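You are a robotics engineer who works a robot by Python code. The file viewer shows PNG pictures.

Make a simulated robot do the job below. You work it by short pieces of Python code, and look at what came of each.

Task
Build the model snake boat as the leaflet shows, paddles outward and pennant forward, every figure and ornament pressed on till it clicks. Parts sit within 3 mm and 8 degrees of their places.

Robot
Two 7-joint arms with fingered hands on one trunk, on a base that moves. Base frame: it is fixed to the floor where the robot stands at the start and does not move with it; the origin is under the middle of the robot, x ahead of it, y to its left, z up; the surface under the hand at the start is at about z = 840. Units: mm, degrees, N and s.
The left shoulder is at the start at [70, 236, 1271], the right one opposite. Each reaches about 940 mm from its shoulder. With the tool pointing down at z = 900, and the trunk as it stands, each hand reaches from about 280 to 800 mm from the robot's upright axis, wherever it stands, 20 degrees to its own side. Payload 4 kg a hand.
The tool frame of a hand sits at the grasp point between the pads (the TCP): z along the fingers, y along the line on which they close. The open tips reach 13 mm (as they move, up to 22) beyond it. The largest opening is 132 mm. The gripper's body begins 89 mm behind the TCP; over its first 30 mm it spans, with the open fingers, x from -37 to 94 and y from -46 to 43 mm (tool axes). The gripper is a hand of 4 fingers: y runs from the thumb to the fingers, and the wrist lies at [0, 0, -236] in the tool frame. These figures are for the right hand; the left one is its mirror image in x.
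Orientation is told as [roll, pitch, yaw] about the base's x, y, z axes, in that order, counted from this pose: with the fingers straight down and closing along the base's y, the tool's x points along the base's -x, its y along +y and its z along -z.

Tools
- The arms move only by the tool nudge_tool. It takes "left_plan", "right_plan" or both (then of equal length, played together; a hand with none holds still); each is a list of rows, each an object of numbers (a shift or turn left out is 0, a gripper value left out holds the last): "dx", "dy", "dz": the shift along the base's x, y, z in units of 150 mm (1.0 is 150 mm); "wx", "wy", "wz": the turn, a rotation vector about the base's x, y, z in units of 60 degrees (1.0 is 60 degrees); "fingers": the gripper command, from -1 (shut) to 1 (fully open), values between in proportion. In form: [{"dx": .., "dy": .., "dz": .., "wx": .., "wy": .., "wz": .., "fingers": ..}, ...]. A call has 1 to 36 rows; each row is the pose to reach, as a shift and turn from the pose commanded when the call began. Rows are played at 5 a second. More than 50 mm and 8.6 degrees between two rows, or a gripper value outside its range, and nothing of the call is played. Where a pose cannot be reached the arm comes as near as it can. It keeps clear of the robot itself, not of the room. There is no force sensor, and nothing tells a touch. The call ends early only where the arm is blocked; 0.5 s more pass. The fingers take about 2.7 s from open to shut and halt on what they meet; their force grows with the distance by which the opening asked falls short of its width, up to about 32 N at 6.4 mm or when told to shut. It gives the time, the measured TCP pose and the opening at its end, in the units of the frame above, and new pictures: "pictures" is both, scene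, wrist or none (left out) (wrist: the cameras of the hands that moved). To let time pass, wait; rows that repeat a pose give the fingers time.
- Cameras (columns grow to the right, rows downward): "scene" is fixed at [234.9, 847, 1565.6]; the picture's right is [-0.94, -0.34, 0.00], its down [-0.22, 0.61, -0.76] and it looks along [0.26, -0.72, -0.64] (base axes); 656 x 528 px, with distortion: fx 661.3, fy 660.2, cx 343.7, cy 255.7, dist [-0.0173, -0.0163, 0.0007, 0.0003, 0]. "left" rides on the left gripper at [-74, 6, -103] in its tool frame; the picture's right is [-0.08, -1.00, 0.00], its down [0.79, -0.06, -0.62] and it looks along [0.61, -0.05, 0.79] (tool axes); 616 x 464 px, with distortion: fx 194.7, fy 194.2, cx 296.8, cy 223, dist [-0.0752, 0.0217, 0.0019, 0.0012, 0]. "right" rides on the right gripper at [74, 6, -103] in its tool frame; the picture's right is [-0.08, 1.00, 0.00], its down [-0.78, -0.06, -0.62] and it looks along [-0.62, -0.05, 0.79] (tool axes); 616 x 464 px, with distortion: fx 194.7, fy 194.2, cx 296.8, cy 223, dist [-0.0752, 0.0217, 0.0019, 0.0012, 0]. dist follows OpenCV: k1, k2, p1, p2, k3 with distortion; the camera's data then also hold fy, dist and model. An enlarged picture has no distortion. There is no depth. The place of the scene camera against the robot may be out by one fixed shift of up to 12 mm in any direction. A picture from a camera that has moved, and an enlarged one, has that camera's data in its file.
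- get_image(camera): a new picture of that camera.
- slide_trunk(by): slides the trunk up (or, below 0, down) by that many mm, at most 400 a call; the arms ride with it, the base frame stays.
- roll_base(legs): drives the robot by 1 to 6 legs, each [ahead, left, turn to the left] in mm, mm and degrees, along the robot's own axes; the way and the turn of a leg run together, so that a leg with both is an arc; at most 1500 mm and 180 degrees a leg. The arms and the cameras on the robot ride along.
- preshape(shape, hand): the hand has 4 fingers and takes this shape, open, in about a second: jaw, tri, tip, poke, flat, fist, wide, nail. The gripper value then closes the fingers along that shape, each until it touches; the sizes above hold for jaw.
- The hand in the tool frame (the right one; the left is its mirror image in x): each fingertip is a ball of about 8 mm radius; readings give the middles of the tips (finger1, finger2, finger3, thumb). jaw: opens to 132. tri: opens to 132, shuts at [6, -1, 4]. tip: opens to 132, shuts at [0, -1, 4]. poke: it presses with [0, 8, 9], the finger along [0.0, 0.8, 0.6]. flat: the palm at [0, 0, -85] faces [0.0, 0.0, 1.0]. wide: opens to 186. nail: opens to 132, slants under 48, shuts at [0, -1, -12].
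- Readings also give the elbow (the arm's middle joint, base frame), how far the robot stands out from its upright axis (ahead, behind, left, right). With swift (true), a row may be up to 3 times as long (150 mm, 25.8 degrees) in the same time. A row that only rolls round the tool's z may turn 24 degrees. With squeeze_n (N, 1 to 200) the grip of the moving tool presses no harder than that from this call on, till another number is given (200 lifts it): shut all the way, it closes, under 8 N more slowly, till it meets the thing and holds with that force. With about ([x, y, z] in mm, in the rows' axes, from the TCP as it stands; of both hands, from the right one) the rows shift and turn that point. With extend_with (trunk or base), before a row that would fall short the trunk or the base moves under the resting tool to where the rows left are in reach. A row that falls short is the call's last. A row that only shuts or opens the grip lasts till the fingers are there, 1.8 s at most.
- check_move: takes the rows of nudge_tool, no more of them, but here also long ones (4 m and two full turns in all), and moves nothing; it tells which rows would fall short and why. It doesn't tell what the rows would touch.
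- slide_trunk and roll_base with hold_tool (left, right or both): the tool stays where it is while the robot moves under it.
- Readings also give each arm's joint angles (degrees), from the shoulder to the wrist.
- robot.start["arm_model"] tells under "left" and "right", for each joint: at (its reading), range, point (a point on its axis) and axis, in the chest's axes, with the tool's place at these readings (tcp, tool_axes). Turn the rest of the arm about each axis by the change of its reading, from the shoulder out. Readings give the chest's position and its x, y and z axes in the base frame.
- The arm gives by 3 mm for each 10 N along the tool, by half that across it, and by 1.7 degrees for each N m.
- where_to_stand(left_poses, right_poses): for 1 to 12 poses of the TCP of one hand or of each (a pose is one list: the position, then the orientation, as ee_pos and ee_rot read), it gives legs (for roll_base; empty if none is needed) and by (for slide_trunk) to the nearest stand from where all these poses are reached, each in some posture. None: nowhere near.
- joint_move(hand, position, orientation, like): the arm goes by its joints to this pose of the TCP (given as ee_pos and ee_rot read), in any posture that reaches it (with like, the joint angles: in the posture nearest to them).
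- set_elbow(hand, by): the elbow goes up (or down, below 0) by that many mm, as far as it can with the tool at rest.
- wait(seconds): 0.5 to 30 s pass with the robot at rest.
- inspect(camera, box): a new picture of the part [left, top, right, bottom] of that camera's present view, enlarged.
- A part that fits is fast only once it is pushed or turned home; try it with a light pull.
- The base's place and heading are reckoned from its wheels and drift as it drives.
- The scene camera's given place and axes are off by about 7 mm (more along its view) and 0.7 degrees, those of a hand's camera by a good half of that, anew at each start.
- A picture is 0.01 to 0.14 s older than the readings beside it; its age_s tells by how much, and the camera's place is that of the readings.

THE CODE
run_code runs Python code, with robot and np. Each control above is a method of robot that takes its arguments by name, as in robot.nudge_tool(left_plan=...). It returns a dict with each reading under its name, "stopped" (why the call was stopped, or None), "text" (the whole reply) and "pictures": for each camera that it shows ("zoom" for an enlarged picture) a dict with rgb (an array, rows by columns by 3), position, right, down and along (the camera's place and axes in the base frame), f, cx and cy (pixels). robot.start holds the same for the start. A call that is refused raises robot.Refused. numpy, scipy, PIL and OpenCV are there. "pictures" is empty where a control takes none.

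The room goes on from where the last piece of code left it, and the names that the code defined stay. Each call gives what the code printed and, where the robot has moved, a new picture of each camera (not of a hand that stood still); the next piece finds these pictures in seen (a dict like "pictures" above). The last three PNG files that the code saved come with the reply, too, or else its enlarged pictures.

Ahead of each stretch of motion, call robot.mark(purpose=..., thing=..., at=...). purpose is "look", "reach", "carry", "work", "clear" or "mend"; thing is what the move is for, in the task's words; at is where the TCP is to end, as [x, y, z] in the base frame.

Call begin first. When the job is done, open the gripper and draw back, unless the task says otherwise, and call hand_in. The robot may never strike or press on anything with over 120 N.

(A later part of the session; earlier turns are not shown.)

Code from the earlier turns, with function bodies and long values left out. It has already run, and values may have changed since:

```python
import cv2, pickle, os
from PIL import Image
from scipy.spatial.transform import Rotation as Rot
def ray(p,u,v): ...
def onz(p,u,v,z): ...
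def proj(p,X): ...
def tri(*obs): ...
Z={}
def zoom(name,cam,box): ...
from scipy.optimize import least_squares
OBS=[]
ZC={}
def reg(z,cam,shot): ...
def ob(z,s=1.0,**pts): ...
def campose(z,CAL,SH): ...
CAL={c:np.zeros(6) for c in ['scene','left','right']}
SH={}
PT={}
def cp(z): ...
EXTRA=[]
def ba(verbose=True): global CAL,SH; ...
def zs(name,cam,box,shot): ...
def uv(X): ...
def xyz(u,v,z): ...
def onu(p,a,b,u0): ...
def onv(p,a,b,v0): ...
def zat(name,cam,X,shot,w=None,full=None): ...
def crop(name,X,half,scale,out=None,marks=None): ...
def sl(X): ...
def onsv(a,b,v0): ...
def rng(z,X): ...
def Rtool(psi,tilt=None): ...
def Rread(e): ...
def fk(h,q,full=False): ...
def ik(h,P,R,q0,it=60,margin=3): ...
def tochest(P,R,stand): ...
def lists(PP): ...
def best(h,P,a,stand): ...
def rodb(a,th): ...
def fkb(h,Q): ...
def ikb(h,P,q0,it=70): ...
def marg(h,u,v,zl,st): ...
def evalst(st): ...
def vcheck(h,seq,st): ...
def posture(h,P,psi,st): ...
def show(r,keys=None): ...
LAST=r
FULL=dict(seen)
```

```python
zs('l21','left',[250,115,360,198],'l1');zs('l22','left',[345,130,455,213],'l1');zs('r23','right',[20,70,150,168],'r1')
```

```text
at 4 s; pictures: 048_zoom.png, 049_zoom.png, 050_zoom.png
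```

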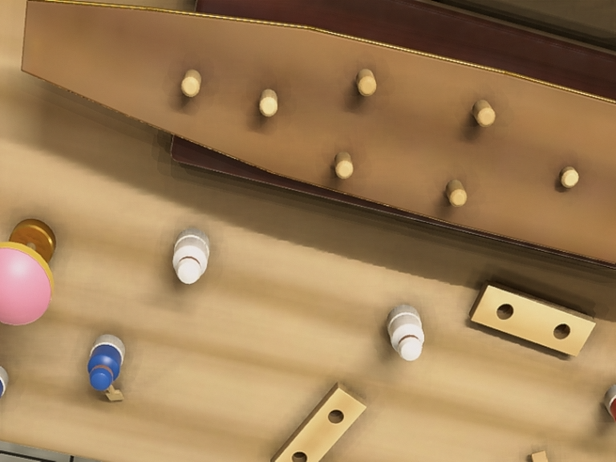

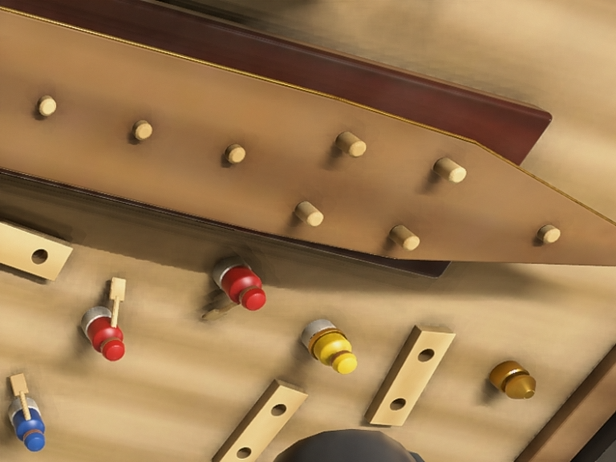

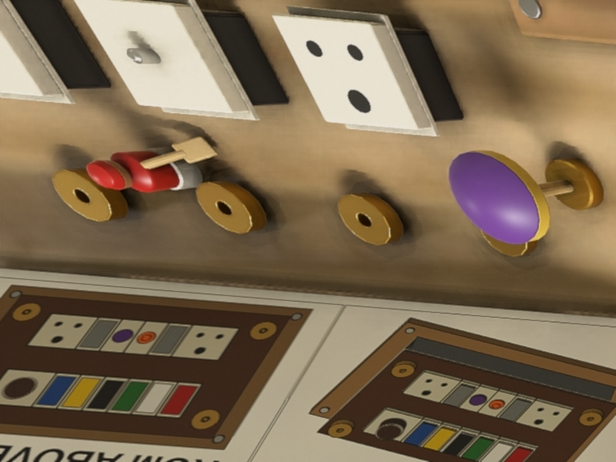

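```python
ob('s22',1.5,P0a=(121,340),P0b=(234,260),P1f=(309,143),P1n=(408,204),P2f=(469,32.5),P2n=(568,89))
ob('s23',1.5,P2n=(91,506),Ppink=(181,408),Pyel=(310,316),Ppur=(431,230),P3f=(498,100),P3n=(595,145),P4f=(620,16))
ob('s24',1.5,P4f=(501,434),P4n=(596,477),P3f=(380,518),Ptop=(124,48))
ob('s24',1,S1=(335,238.5),S2=(272,281.5),F1=(616,146.5))
ob('r20',1.5,Ppen=(191,259),P4n=(338,235),P4f=(320,310),P3n=(439,243),P3f=(416,318),Ppur=(509,287),Pyel=(595,295))
ob('r20',1,D1=(157.5,25.5))
ob('r21',1.5,Pyel=(8,292),Ppink=(95,299),P2n=(297,281),P2f=(257,352),P1n=(394,290),P1f=(348,360),P0b=(438,331),P0a=(498,337))
OBS[:]=[o for o in OBS if not (o[0]=='r21' and o[1] in('Pyel','Ppink'))]
ob('r21',1.5,Ppur=(8,292),Pyel=(95,299),Ppink=(181,306))
ob('r21',1,B2=(128,90),B1=(187.5,105.5))
ob('r22',1,S1=(136.5,276.5),S2=(203,277.5)); ob('r22',1.5,Ptop=(356.5,397))
ob('r6',2,Ptop=(377,387))
ob('l21',1.5,P0a=(190,88),P0b=(268,107),P1f=(366,86),P1n=(344,169),P2f=(486,116),P2n=(458,197),Ppink=(570,179))
ob('l21',1,B1=(505,311.5),B2=(562,331),A1=(336,416.5))
ob('l22',1.5,Ppink=(47,107),Pyel=(143,131),Ppur=(237,155),P3f=(357,148),P3n=(314,217),P4f=(457,174),P4n=(411,242),Ppen=(552,236))
ob('l22',1,B2=(39,256.5),C1=(278.5,409.5),C2=(243.5,454),D1=(426,355),D2=(398,404))
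# stand-0 offset
G0=np.zeros(3)
def campose(z,CAL,SH):
    p=Z[z]; cam,shot=ZC[z]
    if '_R' not in p:
        R=np.array([p['right'],p['down'],p['along']]).T; U_,_,Vt=np.linalg.svd(R); p['_R']=U_@Vt
    R=p['_R']; c=CAL[cam]; s=SH.get(shot,np.zeros(6))
    pos=np.array(p['position'])+R@c[:3]+s[:3]
    R=Rot.from_rotvec(np.radians(s[3:])).as_matrix()@R@Rot.from_rotvec(np.radians(c[3:])).as_matrix()
    if shot in('l0','r0'):
        g=CAL.get('g0',np.zeros(6)); Rz=Rot.from_rotvec(np.radians(g[3:])).as_matrix(); pos=Rz@pos+g[:3]; R=Rz@R
    q=dict(p); q['position']=pos; q['right'],q['down'],q['along']=R.T
    return q
CAL['g0']=np.zeros(6)
SHS=[.5,.5,.5,.1,.1,.1]
def ba(verbose=True,pts=True):
    cnt={}
    for z,k,u,v,s in OBS: cnt.setdefault(k,set()).add(ZC[z][1])
    names=[k for k in cnt if len(cnt[k])>1]
    obs=[o for o in OBS if o[1] in names]
    shots=sorted({ZC[o[0]][1] for o in obs if ZC[o[0]][0]!='scene'})
    cams=['scene','left','right','g0']
    P0=[tri(*[(cp(z),u,v) for z,kk,u,v,s in obs if kk==k])[0] for k in names]
    x0=np.concatenate([CAL[c] for c in cams]+[SH.get(s,np.zeros(6)) for s in shots]+P0)
    zs_=sorted({o[0] for o in obs}); byz={z:[o for o in obs if o[0]==z] for z in zs_}
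    def unp(x):
        C={c:x[6*i:6*i+6] for i,c in enumerate(cams)}; n=24
        S={s:x[n+6*i:n+6*i+6] for i,s in enumerate(shots)}; n+=6*len(shots)
        P={k:x[n+3*i:n+3*i+3] for i,k in enumerate(names)}
        return C,S,P
    def res(x):
        C,S,P=unp(x); r=[]
        for z in zs_:
            q=campose(z,C,S); o=byz[z]
            uv_=np.atleast_2d(proj(q,[P[a[1]] for a in o]))
            r.append(((uv_-np.array([[a[2],a[3]] for a in o]))/np.array([[a[4]] for a in o])).ravel())
        r.append(C['scene']/[10,10,10,.6,.6,.6]); r.append(C['g0']/[8,8,.5,.05,.05,.7])
        for c in cams[1:3]: r.append(C[c]/[2.3,2.3,3,.3,.3,.3])
        for s in shots: r.append(S[s]/SHS)
        for f in EXTRA: r.append(np.atleast_1d(f(P,C)))
        return np.concatenate(r)
    sol=least_squares(res,x0,loss='soft_l1',f_scale=2.0,xtol=1e-6,ftol=1e-6)
    C,S,P=unp(sol.x); CAL.update(C); SH.update(S); PT.update(P)
    cov=np.linalg.pinv(sol.jac.T@sol.jac); sd=np.sqrt(np.diag(cov)); Cs,Ss,Ps=unp(sd)
    if verbose:
        print('cost',round(sol.cost,1),len(sol.fun))
        for c in cams: print(c,C[c],'+-',Cs[c])
        for s in shots: print(s,S[s])
        if pts:
            for k in names: print(k,P[k],uv(P[k]),'+-',Ps[k])
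    for z,k,u,v,s in obs:
        e=proj(cp(z),P[k])-[u,v]
        if np.linalg.norm(e)>2.5*s: print('big',z,k,e)
ba()
```

```text
cost 15.1 298
scene [  1.11   5.94 -11.69  -0.54   0.08  -0.29] +- [4.17 4.51 5.3  0.24 0.23 0.22]
left [ 1.5   0.14  0.37 -0.2  -0.24 -0.15] +- [2.15 1.98 2.25 0.21 0.21 0.2 ]
right [ 1.01  0.27  0.41 -0.23 -0.19 -0.19] +- [2.17 1.99 2.24 0.22 0.21 0.2 ]
g0 [ 0.55 -3.32 -0.05 -0.01  0.01  0.27] +- [1.76 1.87 0.48 0.05 0.05 0.11]
l0 [-0.03  0.02 -0.28  0.06  0.01  0.  ]
l1 [ 0.01 -0.09  0.28 -0.03  0.02 -0.  ]
r0 [ 0.03 -0.03  0.23 -0.02 -0.03 -0.01]
r1 [ 0.    0.08 -0.23 -0.01  0.01  0.01]
A1 [482.79 263.84 850.39] [-110.94 -173.27  850.39] +- [2.98 2.94 3.42]
A2 [455.98 287.34 850.42] [-124.53 -206.23  850.42] +- [3.06 3.05 3.42]
B1 [540.19 166.03 850.39] [-36.88 -87.37 850.39] +- [2.82 2.72 3.45]
B2 [525.19 133.27 850.44] [ -1.03 -91.   850.44] +- [2.84 2.67 3.43]
C1 [404.13 -28.6  850.82] [ 191.24 -153.35  850.82] +- [3.12 2.7  3.54]
C2 [371.55 -13.34 850.92] [ 187.32 -189.11  850.92] +- [3.21 2.73 3.52]
D1 [ 436.88 -110.31  850.89] [258.01 -95.98 850.89] +- [3.08 2.71 3.66]
D2 [ 401.63 -103.49  850.73] [ 262.93 -131.54  850.73] +- [3.17 2.77 3.68]
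Ppen [ 538.06 -114.78  905.8 ] [229.59   1.23 905.8 ] +- [2.78 2.58 3.45]
P4f [579.22 -49.93 914.45] [154.93  19.26 914.45] +- [2.65 2.48 3.3 ]
P4n [545.26 -38.33 914.51] [154.91 -16.63 914.51] +- [2.68 2.47 3.27]
P3f [596.84   2.13 914.44] [ 99.97  19.13 914.44] +- [2.6  2.45 3.26]
P3n [562.86  13.71 914.52] [ 99.98 -16.76 914.52] +- [2.64 2.45 3.23]
Ppur [595.88  55.08 905.51] [ 50.16   1.14 905.51] +- [2.61 2.46 3.25]
Pyel [611.83 102.31 905.46] [  0.31   0.99 905.46] +- [2.59 2.49 3.25]
Ppink [627.63 149.74 905.39] [-49.68   0.64 905.39] +- [2.59 2.54 3.26]
P2f [661.04 191.02 914.14] [-99.53  18.94 914.14] +- [2.58 2.6  3.26]
P2n [626.94 202.41 914.3 ] [-99.31 -17.   914.3 ] +- [2.59 2.61 3.22]
P1n [644.53 254.58 914.21] [-154.36  -17.19  914.21] +- [2.62 2.72 3.25]
bow [ 513.52 -184.46  899.12] [303.47   0.49 899.12] +- [3.05 3.05 3.85]
S1 [ 711.43 -234.48  849.22] [286.94 203.95 849.22] +- [3.02 2.95 4.07]
S2 [ 720.69 -200.72  849.46] [252.   201.82 849.46] +- [2.96 2.86 3.99]
F1 [ 630.93 -300.31  865.94] [375.23 149.   865.94] +- [3.15 3.57 4.27]
F2 [ 521.74 -263.35  866.06] [375.48  33.72 866.06] +- [3.17 3.37 4.22]
P0a [685.32 319.85 914.4 ] [-229.31    0.35  914.4 ] +- [2.67 2.9  3.33]
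P0b [674.26 286.6  914.23] [-194.27    0.61  914.23] +- [2.64 2.81 3.3 ]
P1f [678.45 242.98 914.13] [-154.33   18.65  914.13] +- [2.6  2.7  3.29]
Ptop [ 737.74 -137.61  967.15] [186.76 197.59 967.15] +- [2.65 2.52 3.34]
at 4 s; pictures: none, as the robot has not moved
```

```python
def upview(name,X,half=80,scale=4,fn='v.png',pts=None,lines=None):
    p=cp(name); c=proj(p,X) if len(X)==3 else X; l,t=int(round(c[0]-half)),int(round(c[1]-half))
    im=np.array(Image.fromarray(Z[name]['rgb']).crop((l,t,l+2*half,t+2*half)).resize((2*half*scale,2*half*scale),Image.BICUBIC))
    def T(a): return (np.atleast_2d(a)-[l,t]+0.5)*scale-0.5
    for L in (lines or []):
        a=T(proj(p,L)); cv2.polylines(im,[np.round(a*16).astype(np.int32)],False,(0,255,0),1,cv2.LINE_AA,4)
    for P in (pts or []):
        a=T(proj(p,P))[0]; cv2.drawMarker(im,(int(round(a[0])),int(round(a[1]))),(255,0,255),cv2.MARKER_CROSS,9,1)
    if fn: Image.fromarray(im).save(fn)
    return im,(l,t)
def circ(C,r,ax=(0,0,1),n=40):
    ax=np.array(ax,float); ax/=np.linalg.norm(ax); a=np.cross(ax,[1,0,0.]); a/=np.linalg.norm(a); b=np.cross(ax,a)
    t=np.linspace(0,2*np.pi,n); return np.array(C)+r*(np.outer(np.cos(t),a)+np.outer(np.sin(t),b))
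def benchlines(a,b,L=66,W=22,T=10,r=4.7):
    c=(a+b)/2; d=(a-b)/np.linalg.norm(a-b); n=np.cross([0,0,1.],d); n/=np.linalg.norm(n); up=np.cross(d,n)
    q=np.array([c+d*L/2*i+n*W/2*j for i,j in [(1,1),(1,-1),(-1,-1),(-1,1),(1,1)]])
    return [q,q-up*T,circ(a,r,up),circ(b,r,up)]
zat('s25','scene',(PT['A1']+PT['A2'])/2,'s0')
upview('s25',(PT['A1']+PT['A2'])/2,150,3,'v1.png',lines=benchlines(PT['A1'],PT['A2']))
upview('s22',PT['P1n']-[0,0,5],100,4,'v2.png',lines=[circ(PT[k]-[0,0,h],4) for k in('P1n','P1f') for h in (1.5,16.5)],pts=[PT['P1n']])
upview('s23',PT['Pyel'],60,6,'v3.png',lines=[circ(PT[k]-[0,0,h],4) for k in('Pyel',) for h in (1.5,7.5)],pts=[PT['Pyel']])
```

```text
at 4 s; pictures: v1.png, v2.png, v3.png
```

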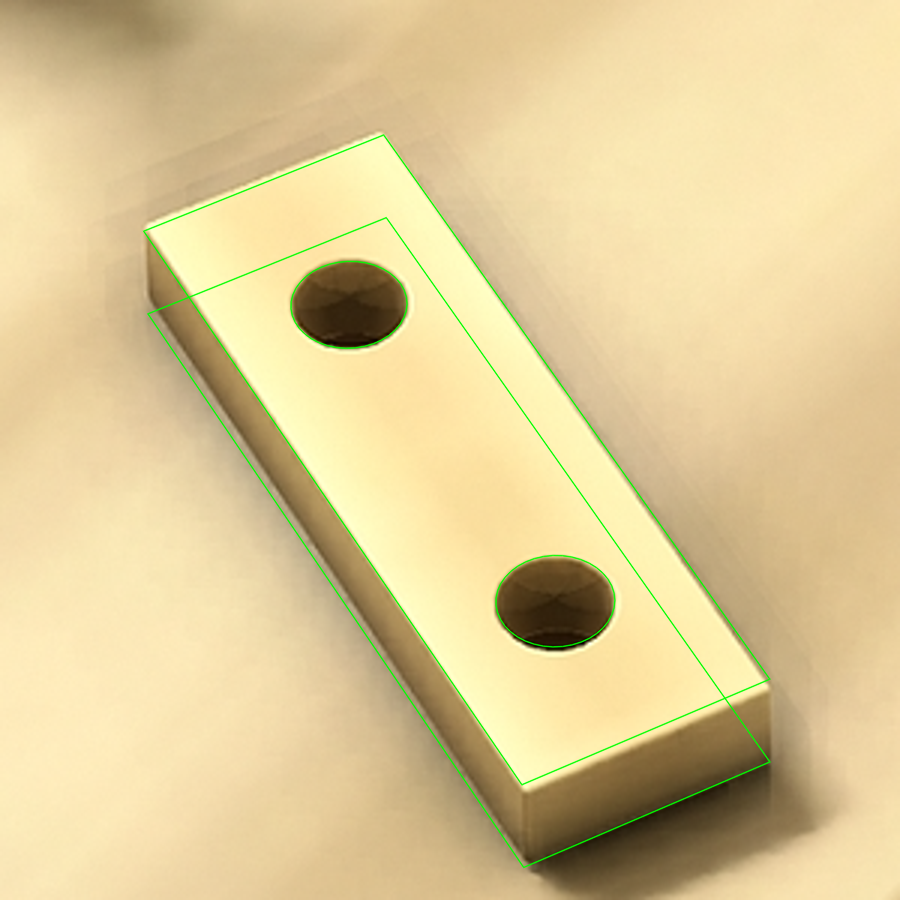

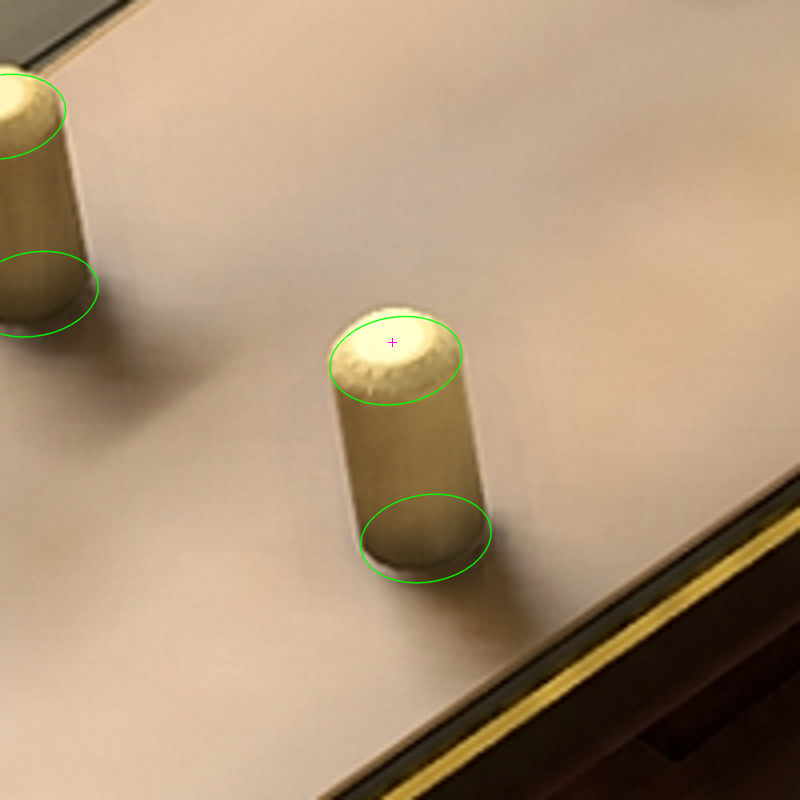

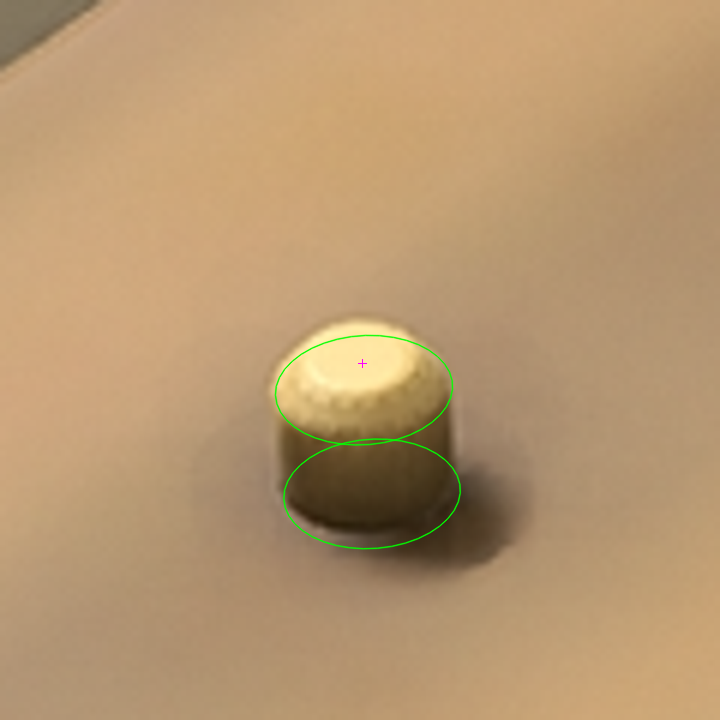

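```python
ZT=841.4; ZD=898.4
def meas(h,r=None):
    r=r or LAST; return np.array(r[h+'_ee_pos'],float),Rread(r[h+'_ee_rot'])
def yawof(R,near=0):
    a=np.degrees(np.arctan2(-R[0,1],R[1,1])); return near+(a-near+180)%360-180
CM={}
def sync(h,near=None):
    P,R=meas(h); psi=yawof(R,CM[h]['psi'] if near is None else near)
    CM[h]=dict(P=P,R=R,psi=psi)
sync('left',0); sync('right',0)
def gval(w): return float(np.clip(w/66-1,-1,1))
def smooth(h,wps,vmax=42,wmax=19,rad=45,ease=True,nmin=2):
    pts=[np.r_[CM[h]['P'],CM[h]['psi']]]+[np.r_[P,a] for P,a in wps]
    D=[pts[0]]
    for i in range(1,len(pts)-1):
        a,b,c=pts[i-1],pts[i],pts[i+1]; la=np.linalg.norm((b-a)[:3]); lc=np.linalg.norm((c-b)[:3])
        p0=b+(a-b)*min(.5,rad/max(la,1e-6)); p2=b+(c-b)*min(.5,rad/max(lc,1e-6))
        for t in np.linspace(0,1,12): D.append((1-t)**2*p0+2*t*(1-t)*b+t*t*p2)
    D.append(pts[-1]); D=np.array(D); d=np.diff(D,axis=0)
    c=np.maximum(np.linalg.norm(d[:,:3],axis=1)/vmax,abs(d[:,3])/wmax)+1e-9; s=np.r_[0,np.cumsum(c)]; T=s[-1]
    n=nmin
    while True:
        w=np.minimum(1,np.minimum((np.arange(n)+1)/2.2,(n-np.arange(n))/3.0)) if ease else np.ones(n)
        if w.sum()>=T: break
        n+=1
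    ss=np.cumsum(w)/w.sum()*T
    return [(np.array([np.interp(x,s,D[:,k]) for k in range(3)]),float(np.interp(x,s,D[:,3]))) for x in ss]
def torows(h,seq,tilt=None):
    # seq: list of (P,psi[,width]); tilt: rotation vector (deg, base axes) wanted at the end
    c=CM[h]; T0=Rot.from_matrix(c['R']@Rtool(c['psi']).T).as_rotvec(); T1=np.radians(tilt) if tilt is not None else T0
    rows=[]; n=len(seq)
    for i,s in enumerate(seq):
        f=(i+1)/n; R=Rot.from_rotvec(T0+(T1-T0)*f).as_matrix()@Rtool(s[1])
        w=Rot.from_matrix(R@c['R'].T).as_rotvec(degrees=True)/60; d=(np.array(s[0])-c['P'])/150
        row=dict(dx=float(d[0]),dy=float(d[1]),dz=float(d[2]),wx=float(w[0]),wy=float(w[1]),wz=float(w[2]))
        if len(s)>2 and s[2] is not None: row['fingers']=gval(s[2])
        rows.append(row)
    return rows,dict(P=np.array(seq[-1][0],float),R=R,psi=seq[-1][1])
def withw(seq,w,start=0): return [(s[0],s[1],w if i>=start else None) for i,s in enumerate(seq)]
NS=[1]
def play(check=True,tilt=None,quiet=False,**kw):
    global LAST
    seqs={h:kw.pop(h) for h in('left','right') if h in kw}
    n=max(len(s) for s in seqs.values()); plans={}; new={}
    for h,s in seqs.items():
        s=list(s)+[s[-1]]*(n-len(s)); plans[h+'_plan'],new[h]=torows(h,s,tilt)
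    if check:
        c=robot.check_move(**plans)
        if 'fall short' in c['text']: print(c['text']); raise RuntimeError('would fall short')
    r=robot.nudge_tool(**plans,**kw); LAST=r; CM.update(new); NS[0]+=1
    for h in seqs:
        P,R=meas(h)
        if not quiet or r['stopped']:
            print(h,'t',r['time_s'],'rows',n,'stopped',r['stopped'],'pos',P,'meas-cmd',P-CM[h]['P'],'rot',r[h+'_ee_rot'],'w',r[h+'_width'],'q',np.round(r[h+'_joint angles']).astype(int).tolist())
    if r['stopped']: print(r['text']); raise RuntimeError('stopped')
    return r
def mark(p,t,at): robot.mark(purpose=p,thing=t,at=[round(float(a),1) for a in at])
def ang(d): return float(np.degrees(np.arctan2(d[1],d[0])))
cD=(PT['D1']+PT['D2'])/2; aD=ang(PT['D1']-PT['D2']); print(cD,aD)
mark('reach','bench',[cD[0],cD[1],855])
s=smooth('right',[([cD[0]+10,cD[1]-5,1020],aD),([cD[0],cD[1],890],aD)],rad=100)
r=play(right=withw(s,36),tilt=[0,0,0]); print(r['right_fingertips'])
```

```text
[ 419.26 -106.9   850.81] -10.954222332409767
right t 7.9 rows 12 stopped None pos [ 416.9 -107.2  891. ] meas-cmd [-2.36 -0.3   1.  ] rot [-0.2, -0.1, -11.1] w 36.3 q [84, 7, -129, 122, -58, -25, 111]
[[23.9, 25.7, 5.1], [0.2, 26.6, 4.3], [-23.0, 25.4, 4.6], [0.5, -27.1, 3.4]]
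at 8 s; pictures: scene, right
```

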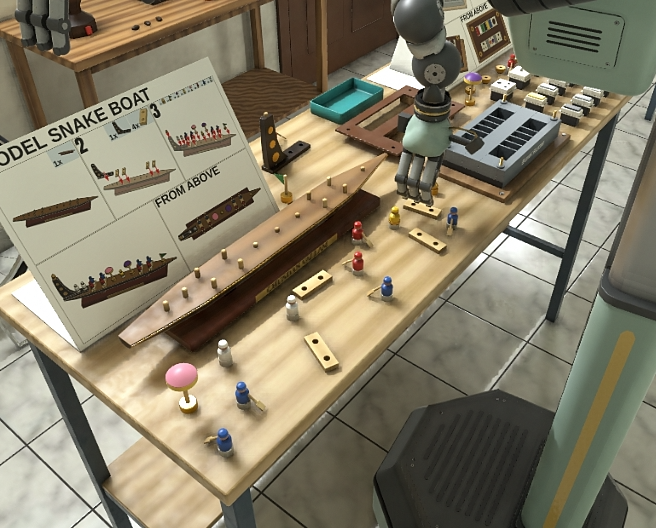

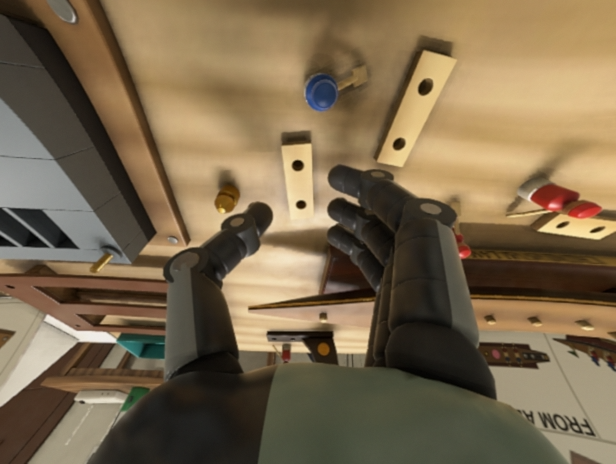

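```python
def full(name,cam,shot):
    Z[name]=dict(robot.get_image(camera=cam)['pictures'][cam]); reg(name,cam,shot); FULL[cam]=Z[name]; return Z[name]
def look(cam):
    sh=cam[0]+'m%d'%NS[0]; Z[sh]=dict(seen[cam]); reg(sh,cam,sh if cam!='scene' else 's0'); FULL[cam]=Z[sh]; return sh
TP={}
def zlook(cam,X,w=None,tag=''):
    sh=cam[0]+'m%d'%NS[0]
    if sh not in Z: full(sh,cam,sh if cam!='scene' else 's0')
    if cam!='scene': TP[sh]=meas(cam)
    nm=sh+'z'+tag; zat(nm,cam,X,ZC[sh][1],w=w,full=cp(sh)); return nm
def totool(h,X,pose=None):
    P,R=pose or meas(h); return (np.array(X)-P)@R
def fromtool(h,x,pose=None):
    P,R=pose or meas(h); return P+np.array(x)@R.T
def ontoolx(name,h,a,b,x0):
    o,d=ray(cp(name),a,b); P,R=TP[ZC[name][1]]; o=(o-P)@R; d=d@R; return o+d*(x0-o[0])/d[0]
def hole(name,X,r=4.7,thr=0.55):
    p=cp(name); g=Z[name]['rgb'].astype(float).mean(2); c=proj(p,X); e=proj(p,circ(X,r)); rp=np.linalg.norm(e-c,axis=1).max()
    l,t=max(0,int(c[0]-2.2*rp)),max(0,int(c[1]-2.2*rp)); sub=g[t:int(c[1]+2.2*rp),l:int(c[0]+2.2*rp)]
    yy,xx=np.mgrid[:sub.shape[0],:sub.shape[1]]; dd=np.hypot(xx+l-c[0],yy+t-c[1])
    hi=np.percentile(sub[(dd>1.1*rp)&(dd<1.8*rp)],60); lo=np.percentile(sub[dd<1.2*rp],15)
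    m=(sub<lo+(hi-lo)*thr).astype(np.uint8); n,lab,st_,cen=cv2.connectedComponentsWithStats(m)
    k=min(range(1,n),key=lambda i:np.hypot(cen[i][0]+l-c[0],cen[i][1]+t-c[1])+(1e3 if st_[i,4]<0.2*rp*rp else 0))
    cs,_=cv2.findContours((lab==k).astype(np.uint8),cv2.RETR_EXTERNAL,cv2.CHAIN_APPROX_NONE); q=cs[0][:,0,:].astype(float)+[l,t]
    W=np.array([onz(p,a,b,X[2]) for a,b in q]); A=np.c_[2*W[:,:2],np.ones(len(W))]; s_=np.linalg.lstsq(A,(W[:,:2]**2).sum(1),rcond=None)[0]
    rr=np.sqrt(s_[2]+s_[0]**2+s_[1]**2); rms=np.std(np.linalg.norm(W[:,:2]-s_[:2],axis=1)); C=np.r_[s_[:2],X[2]]
    return C,proj(p,C),rr,rms
n1=zlook('right',cD,tag='D'); n2=zlook('right',(PT['C1']+PT['C2'])/2,w=130,tag='C')
for n,ks in ((n1,('D1','D2')),(n2,('C1','C2'))):
    for k in ks:
        C,px,rr,rms=hole(n,PT[k]); print(k,C-PT[k],px,round(rr,2),round(rms,2)); ob(n,1,**{k:tuple(px)})
sh=ZC[n1][1]
print('f1 distal joint',ontoolx(sh,'right',378,175,33),'mid joint',ontoolx(sh,'right',430,209,34))
print('thumb joints',ontoolx(sh,'right',235,222,11),ontoolx(sh,'right',186,262,12))
print([proj(cp(sh),fromtool('right',t)) for t in LAST['right_fingertips']])
ba(pts=False)
ns=zlook('scene',meas('right')[0]+[0,0,30])
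n3=zlook('right',fromtool('right',[10,0,-10]),w=300,tag='f')
```

```text
D1 [-1.69  2.24  0.  ] [328.48 326.74] 4.64 0.06
D2 [-1.46  2.06  0.  ] [309.6   96.05] 4.63 0.07
C1 [-1.36  1.78  0.  ] [256.28 346.92] 4.52 0.07
C2 [-1.03  1.63  0.  ] [385.57  80.93] 4.49 0.09
f1 distal joint [ 33.    41.92 -16.6 ] mid joint [ 34.    49.85 -47.54]
thumb joints [ 11.   -32.74 -17.91] [ 12.   -47.77 -46.78]
[array([335.88, 175.38]), array([335.86, 209.03]), array([332.67, 234.93]), array([255.4 , 214.27])]
cost 15.9 312
scene [  0.39   5.14 -15.23  -0.72   0.12  -0.23] +- [3.91 4.   3.23 0.2  0.21 0.17]
left [ 0.94  0.06 -0.31 -0.23 -0.4  -0.22] +- [1.95 1.95 2.1  0.18 0.16 0.2 ]
right [ 0.41 -0.09  0.75 -0.12 -0.11 -0.07] +- [1.94 1.94 2.19 0.14 0.18 0.15]
g0 [ 0.06 -2.01 -0.05 -0.01  0.01  0.25] +- [1.23 1.51 0.45 0.05 0.05 0.11]
l0 [-0.01 -0.   -0.29  0.07  0.    0.01]
l1 [ 0.01 -0.04  0.3  -0.02  0.03 -0.01]
r0 [ 0.01 -0.01  0.24 -0.01 -0.03 -0.01]
r1 [-0.04  0.17 -0.28  0.02  0.02  0.01]
rm2 [ 0.04 -0.15  0.01 -0.02 -0.01 -0.  ]
at 8 s; pictures: 057_zoom.png, 059_zoom.png, 060_zoom.png
```

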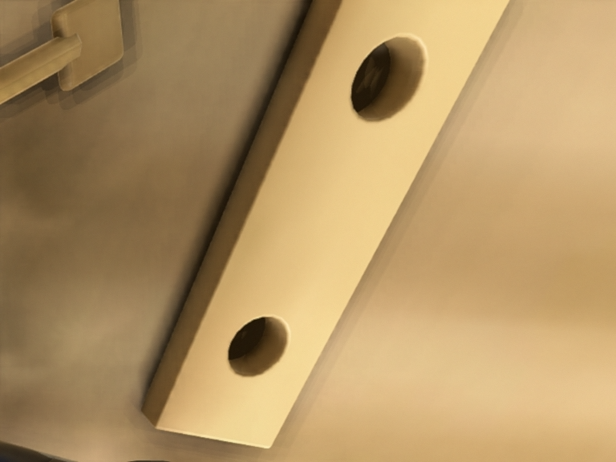

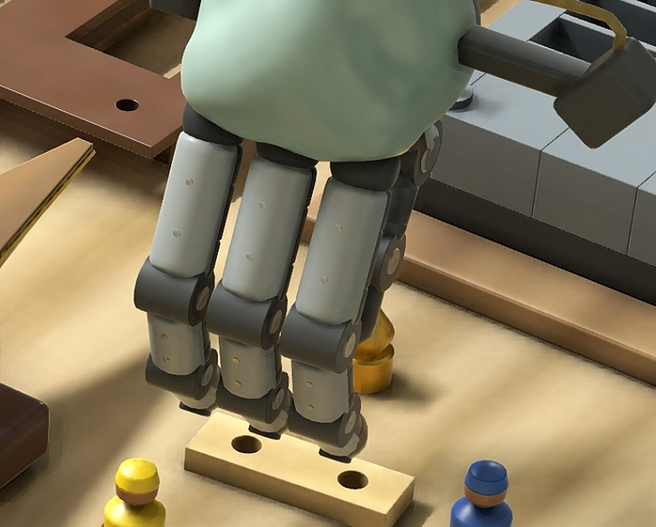

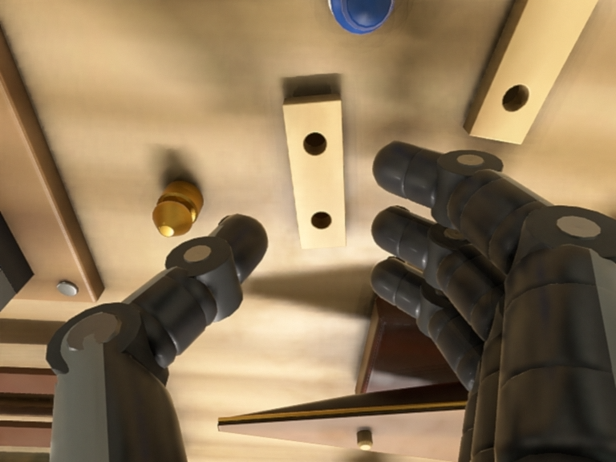

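```python
for k in ('D1','D2','C1','P4f','P4n','Pyel'): print(k,PT[k])
BIAS={'right':CM['right']['P']-meas('right')[0],'left':np.zeros(3)}
def rebias(h):
    P,R=meas(h); BIAS[h]=CM[h]['P']-P; ABIAS[h]=CM[h]['psi']-yawof(R,CM[h]['psi'])
ABIAS={'left':0.,'right':0.}; rebias('right')
def B_(h,wps): return [(np.array(P,float)+BIAS[h],a+ABIAS[h]) for P,a in wps]
cD=(PT['D1']+PT['D2'])/2; aD=ang(PT['D1']-PT['D2']); ZT=cD[2]-9; print(cD,aD,ZT)
tgt=np.r_[cD[:2],ZT+13.0]-Rtool(aD)@[0,-0.6,0]
mark('reach','bench',tgt)
s=smooth('right',B_('right',[(tgt,aD)]),vmax=16)
r=play(right=s); print(r['right_fingertips'])
```

```text
D1 [ 435.78 -108.74  848.76]
D2 [ 400.43 -101.97  848.57]
C1 [403.02 -26.66 849.09]
P4f [578.65 -48.56 912.61]
P4n [544.61 -36.88 912.73]
Pyel [611.5  104.12 904.05]
[ 418.11 -105.36  848.66] -10.827645241895913 839.6647426865475
right t 9.3 rows 5 stopped None pos [ 417.5 -104.4  854.3] meas-cmd [-3.08  0.06  2.64] rot [-0.2, -0.1, -11.1] w 36.3 q [78, 9, -128, 116, -58, -28, 104]
[[23.9, 25.7, 5.1], [0.2, 26.6, 4.3], [-23.0, 25.4, 4.6], [0.5, -27.1, 3.4]]
at 9 s; pictures: scene, right
```

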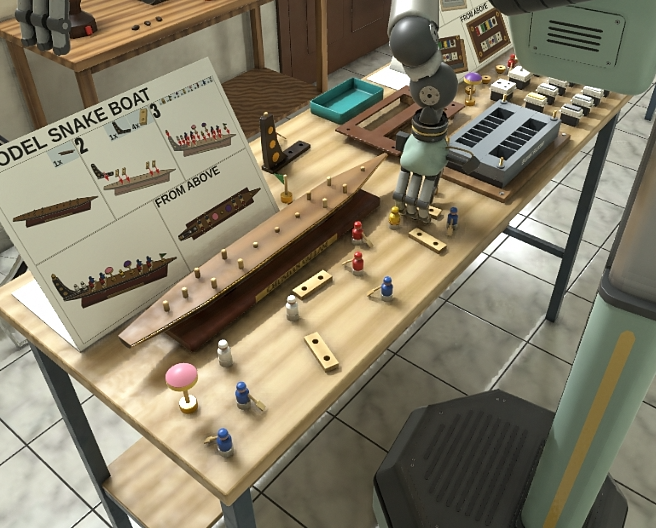

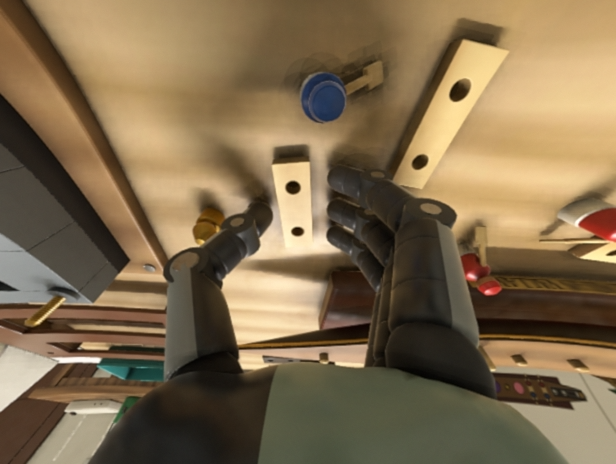

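```python
def pair_depth(n,pa,pb,L=36.):
    p=cp(n); A=onz(p,*pa,850); Bq=onz(p,*pb,850); o=p['position']; k=L/np.linalg.norm(A-Bq)
    return o+(A-o)*k,o+(Bq-o)*k
n1=zlook('right',cD,tag='D'); n2=zlook('right',(PT['C1']+PT['C2'])/2,w=150,tag='C')
for n,ks in ((n1,('D1','D2')),(n2,('C1','C2'))):
    px_=[]
    for k in ks:
        C,px,rr,rms=hole(n,PT[k]); print(k,C-PT[k],px,round(rr,2),round(rms,2)); ob(n,1,**{k:tuple(px)}); px_.append(px)
    a,b=pair_depth(n,*px_); print(a,b,totool('right',a),totool('right',b))
o=[x for x in OBS if x[0]=='rm2zD']; print(pair_depth('rm2zD',o[0][2:4],o[1][2:4]))
ns=zlook('scene',meas('right')[0]+[0,0,0])
upview(n1,cD,230,2,'v1.png',lines=benchlines(PT['D1'],PT['D2'],T=9))
```

```text
D1 [-0.25  0.33  0.  ] [320.38 346.96] 4.69 0.06
D2 [0.25 0.31 0.  ] [293.36  89.12] 4.67 0.05
[ 436.55 -108.69  847.53] [ 401.21 -101.84  847.53] [-19.51  -0.52   6.8 ] [16.49 -0.6   6.74]
C1 [ 0.41 -0.46  0.  ] [223.27 369.8 ] 4.61 0.07
C2 [ 0.79 -0.53  0.  ] [395.42  75.97] 4.57 0.07
[404.04 -26.52 847.96] [371.54 -11.03 847.96] [28.22 73.85  6.03] [63.09 82.8   5.94]
(array([ 435.63, -108.69,  848.99]), array([ 400.27, -101.94,  848.99]))
at 9 s; pictures: v1.png
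```

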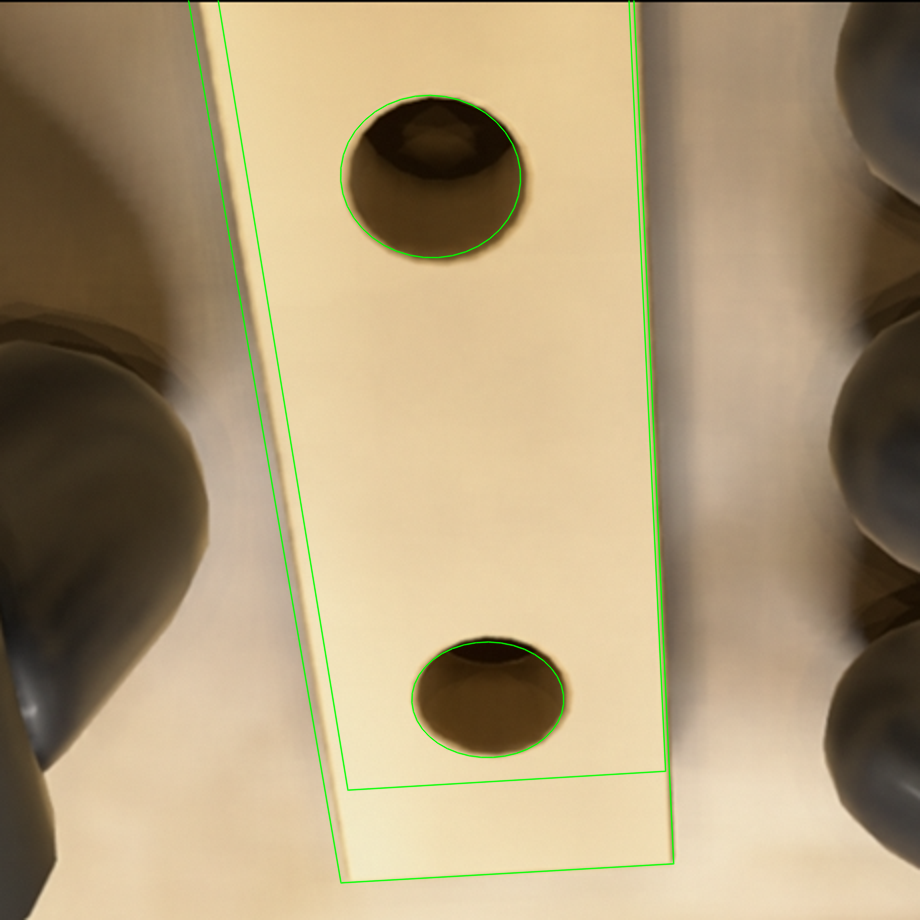

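```python
def sph(name,C,r):
    o=cp(name)['position']; d=np.array(C)-o; L=np.linalg.norm(d); d/=L
    return circ(np.array(C)-d*r*r/L,r*np.sqrt(1-r*r/L/L),d)
nf=zlook('right',fromtool('right',[5,0,5]),w=150,tag='f')
tips=[fromtool('right',t) for t in LAST['right_fingertips']]
upview(nf,np.array([308,232]),300,2,'v1.png',lines=[sph(nf,t,8) for t in tips])
upview(ns,meas('right')[0],160,3,'v2.png',lines=[sph(ns,t,8) for t in tips]+benchlines(PT['D1'],PT['D2'],T=9))
r=robot.get_image(camera='right'); print(r['text'])
```

```text
taken
at 9 s; pictures: v1.png, v2.png
```

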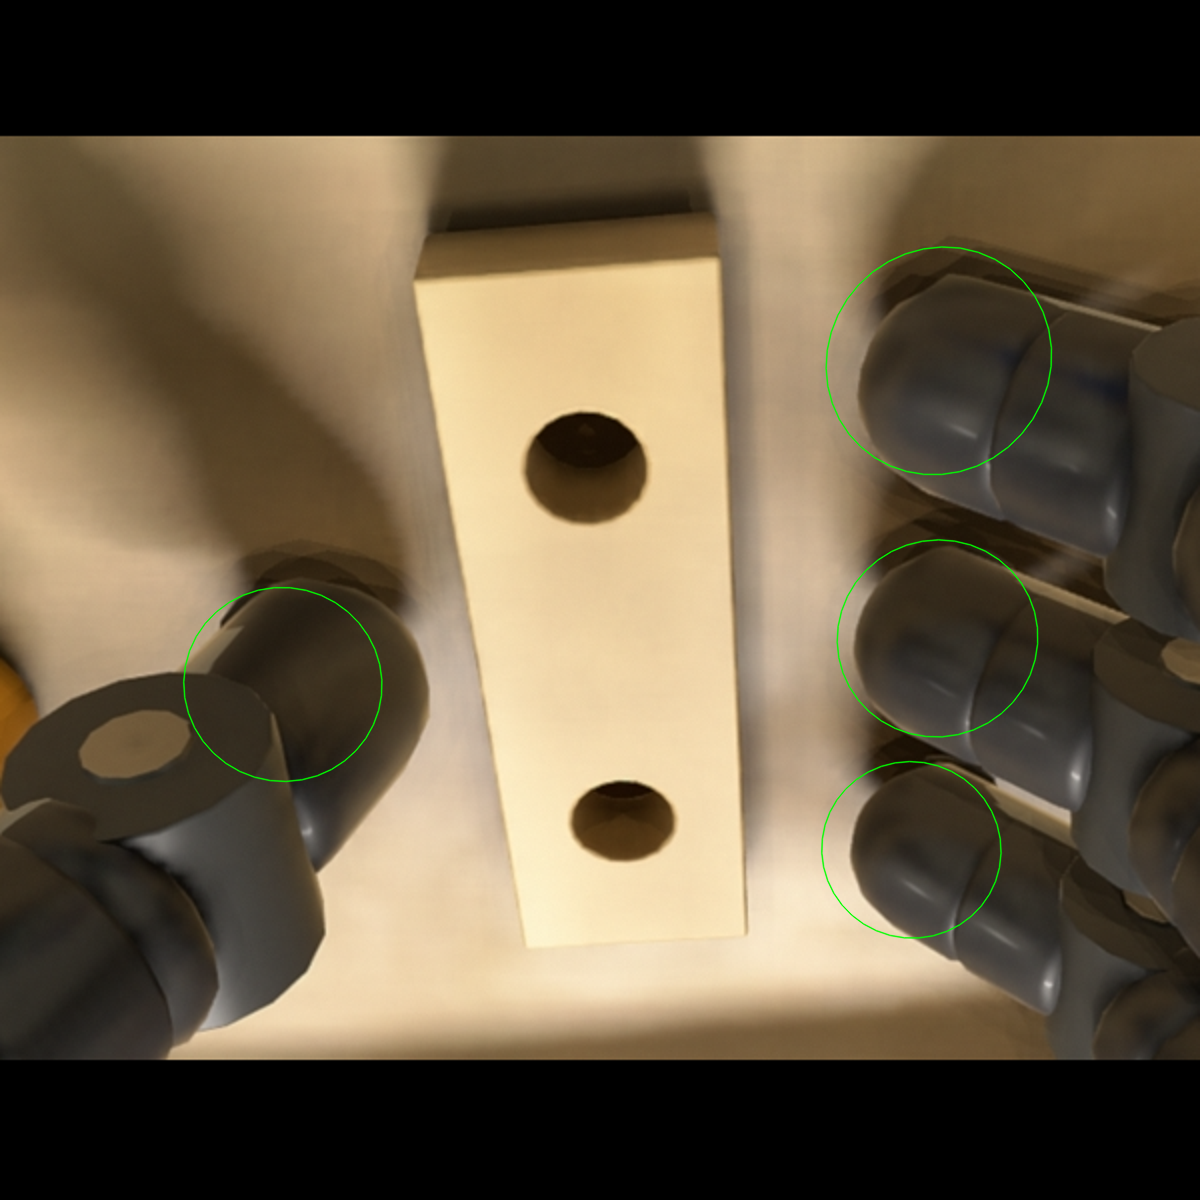

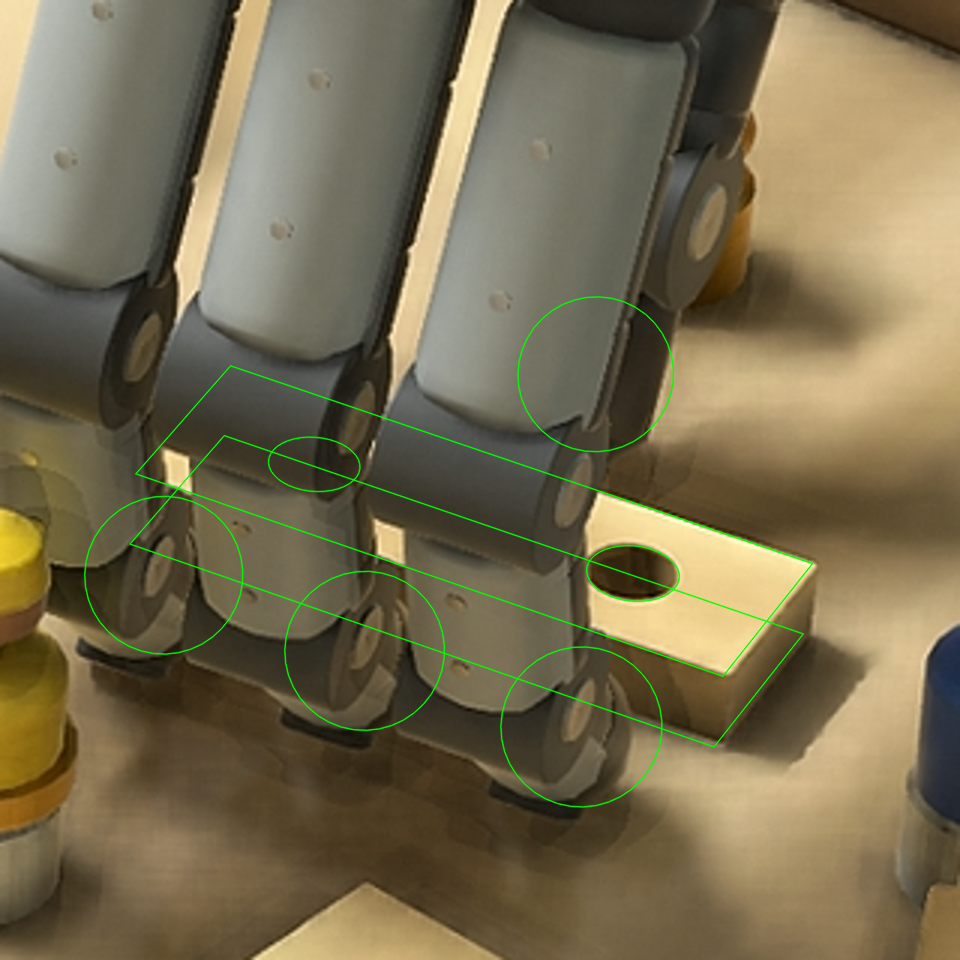

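```python
P=CM['right']['P']+[0,0,1.8]+Rtool(aD)@[0,-2.5,0]; a=CM['right']['psi']
r=play(right=[(P,a,36),(P,a,0),(P,a,0)],squeeze_n=12); print(r['right_fingertips'])
nf=zlook('right',fromtool('right',[0,0,5]),tag='f')
tips=[fromtool('right',t) for t in LAST['right_fingertips']]
upview(nf,np.array([308,232]),300,2,'v1.png',lines=[sph(nf,t,8) for t in tips])
```

```text
right t 10.5 rows 3 stopped None pos [ 417.5 -107.8  855.1] meas-cmd [-2.61 -0.88  1.64] rot [-0.4, 0.0, -10.7] w 16.7 q [78, 9, -128, 116, -58, -28, 104]
[[23.5, 17.1, 4.7], [-0.2, 17.3, 6.6], [-22.6, 16.8, 5.9], [-0.1, -19.8, 3.9]]
at 10 s; pictures: scene, right, v1.png
```

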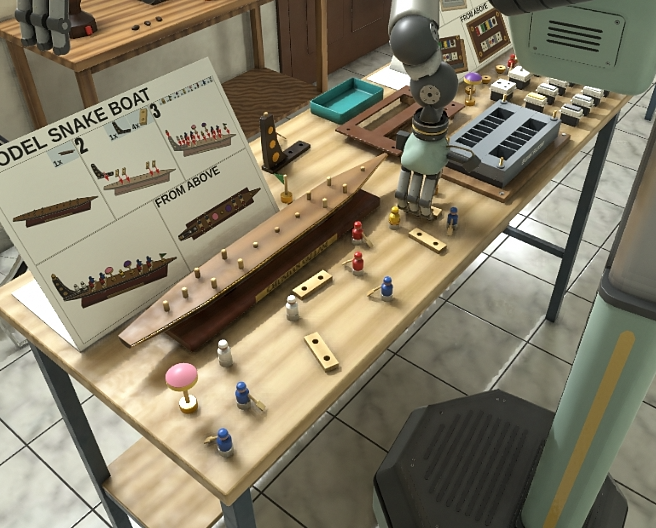

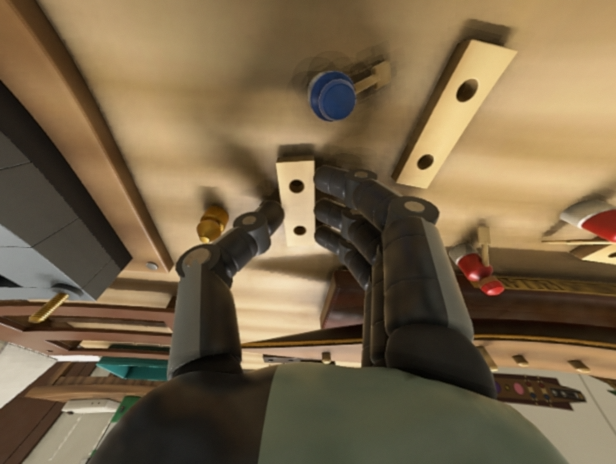

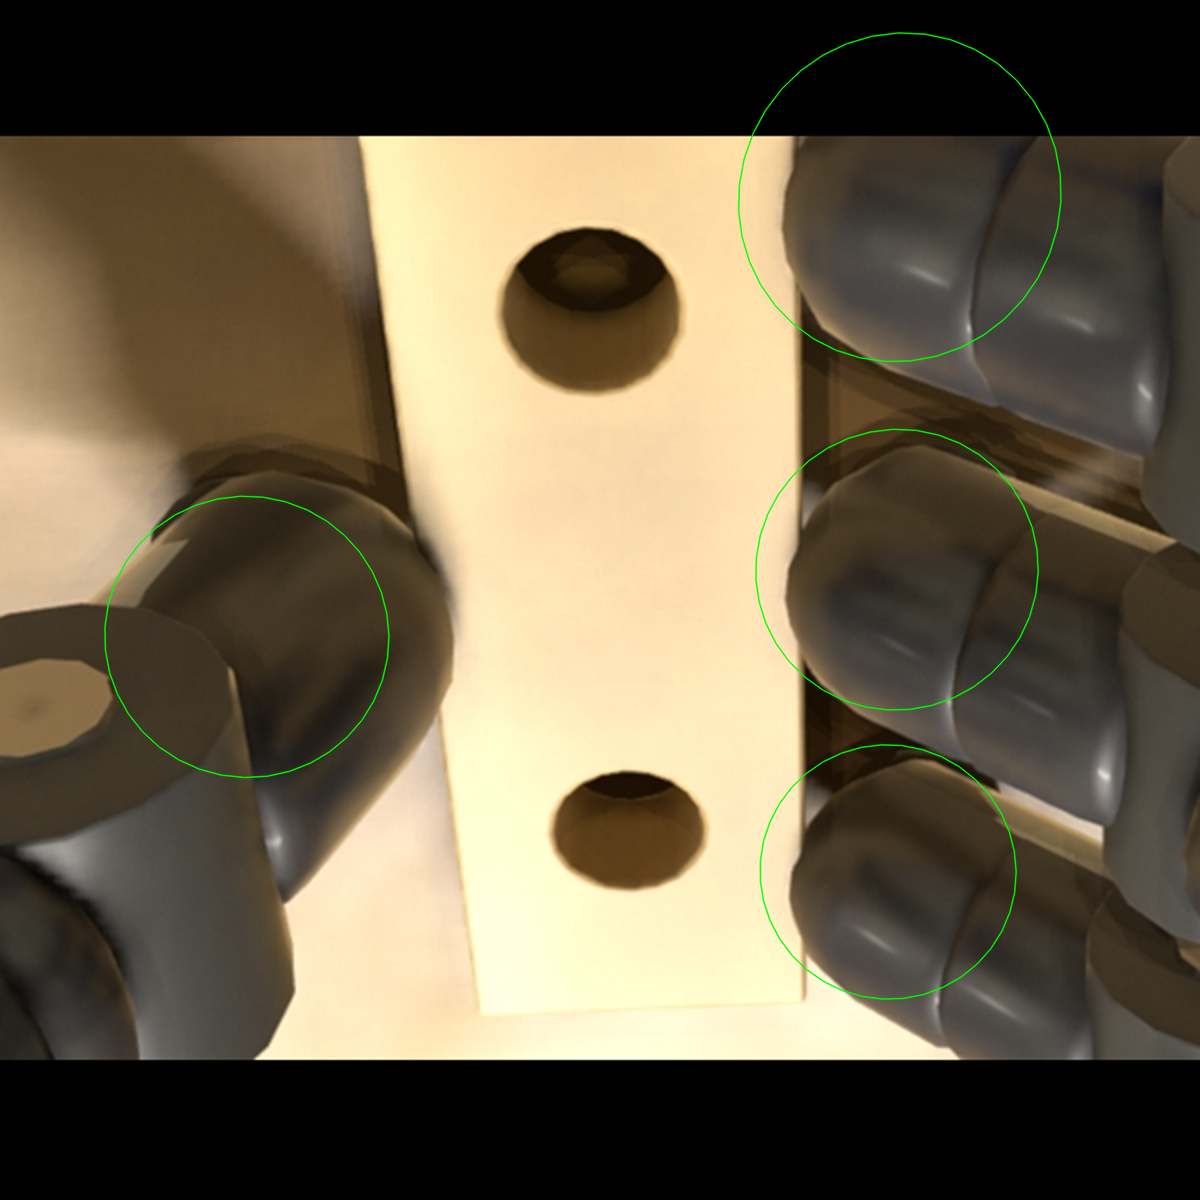

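```python
def inhand_bench(h,n,guess):
    px_=[hole(n,fromtool(h,g))[1] for g in guess]
    a,b=pair_depth(n,*px_); return totool(h,a),totool(h,b),px_
a,b,px0=inhand_bench('right',nf,[[-19.5,-2,7],[16.5,-2,7]]); print(a,b,px0)
c4=(PT['P4f']+PT['P4n'])/2; a4=ang(PT['P4f']-PT['P4n'])
mark('carry','bench',[c4[0],c4[1],912])
P=CM['right']['P']; a_=CM['right']['psi']
r=play(right=[(P+[0,0,z],a_) for z in (5,13,23,32)]); print(r['right_fingertips'])
nf=zlook('right',fromtool('right',[0,0,5]),tag='f')
print(inhand_bench('right',nf,[a,b]))
```

```text
[-18.36   0.74   6.3 ] [17.64  1.19  6.29] [array([321.75, 347.26]), array([302.99,  87.59])]
right t 11.8 rows 4 stopped None pos [ 417.3 -108.   885. ] meas-cmd [-2.81 -1.08 -0.46] rot [-0.3, 0.0, -10.7] w 14.9 q [81, 10, -126, 121, -61, -26, 108]
[[22.9, 12.9, 4.9], [-0.4, 13.0, 4.5], [-22.8, 12.1, 3.7], [-0.1, -13.1, 1.6]]
(array([-40.03,  -6.43,  39.09]), array([-4.05, -7.5 , 39.09]), [array([290.91, 319.33]), array([260.01, 119.71])])
at 12 s; pictures: scene, right, 079_zoom.png
```

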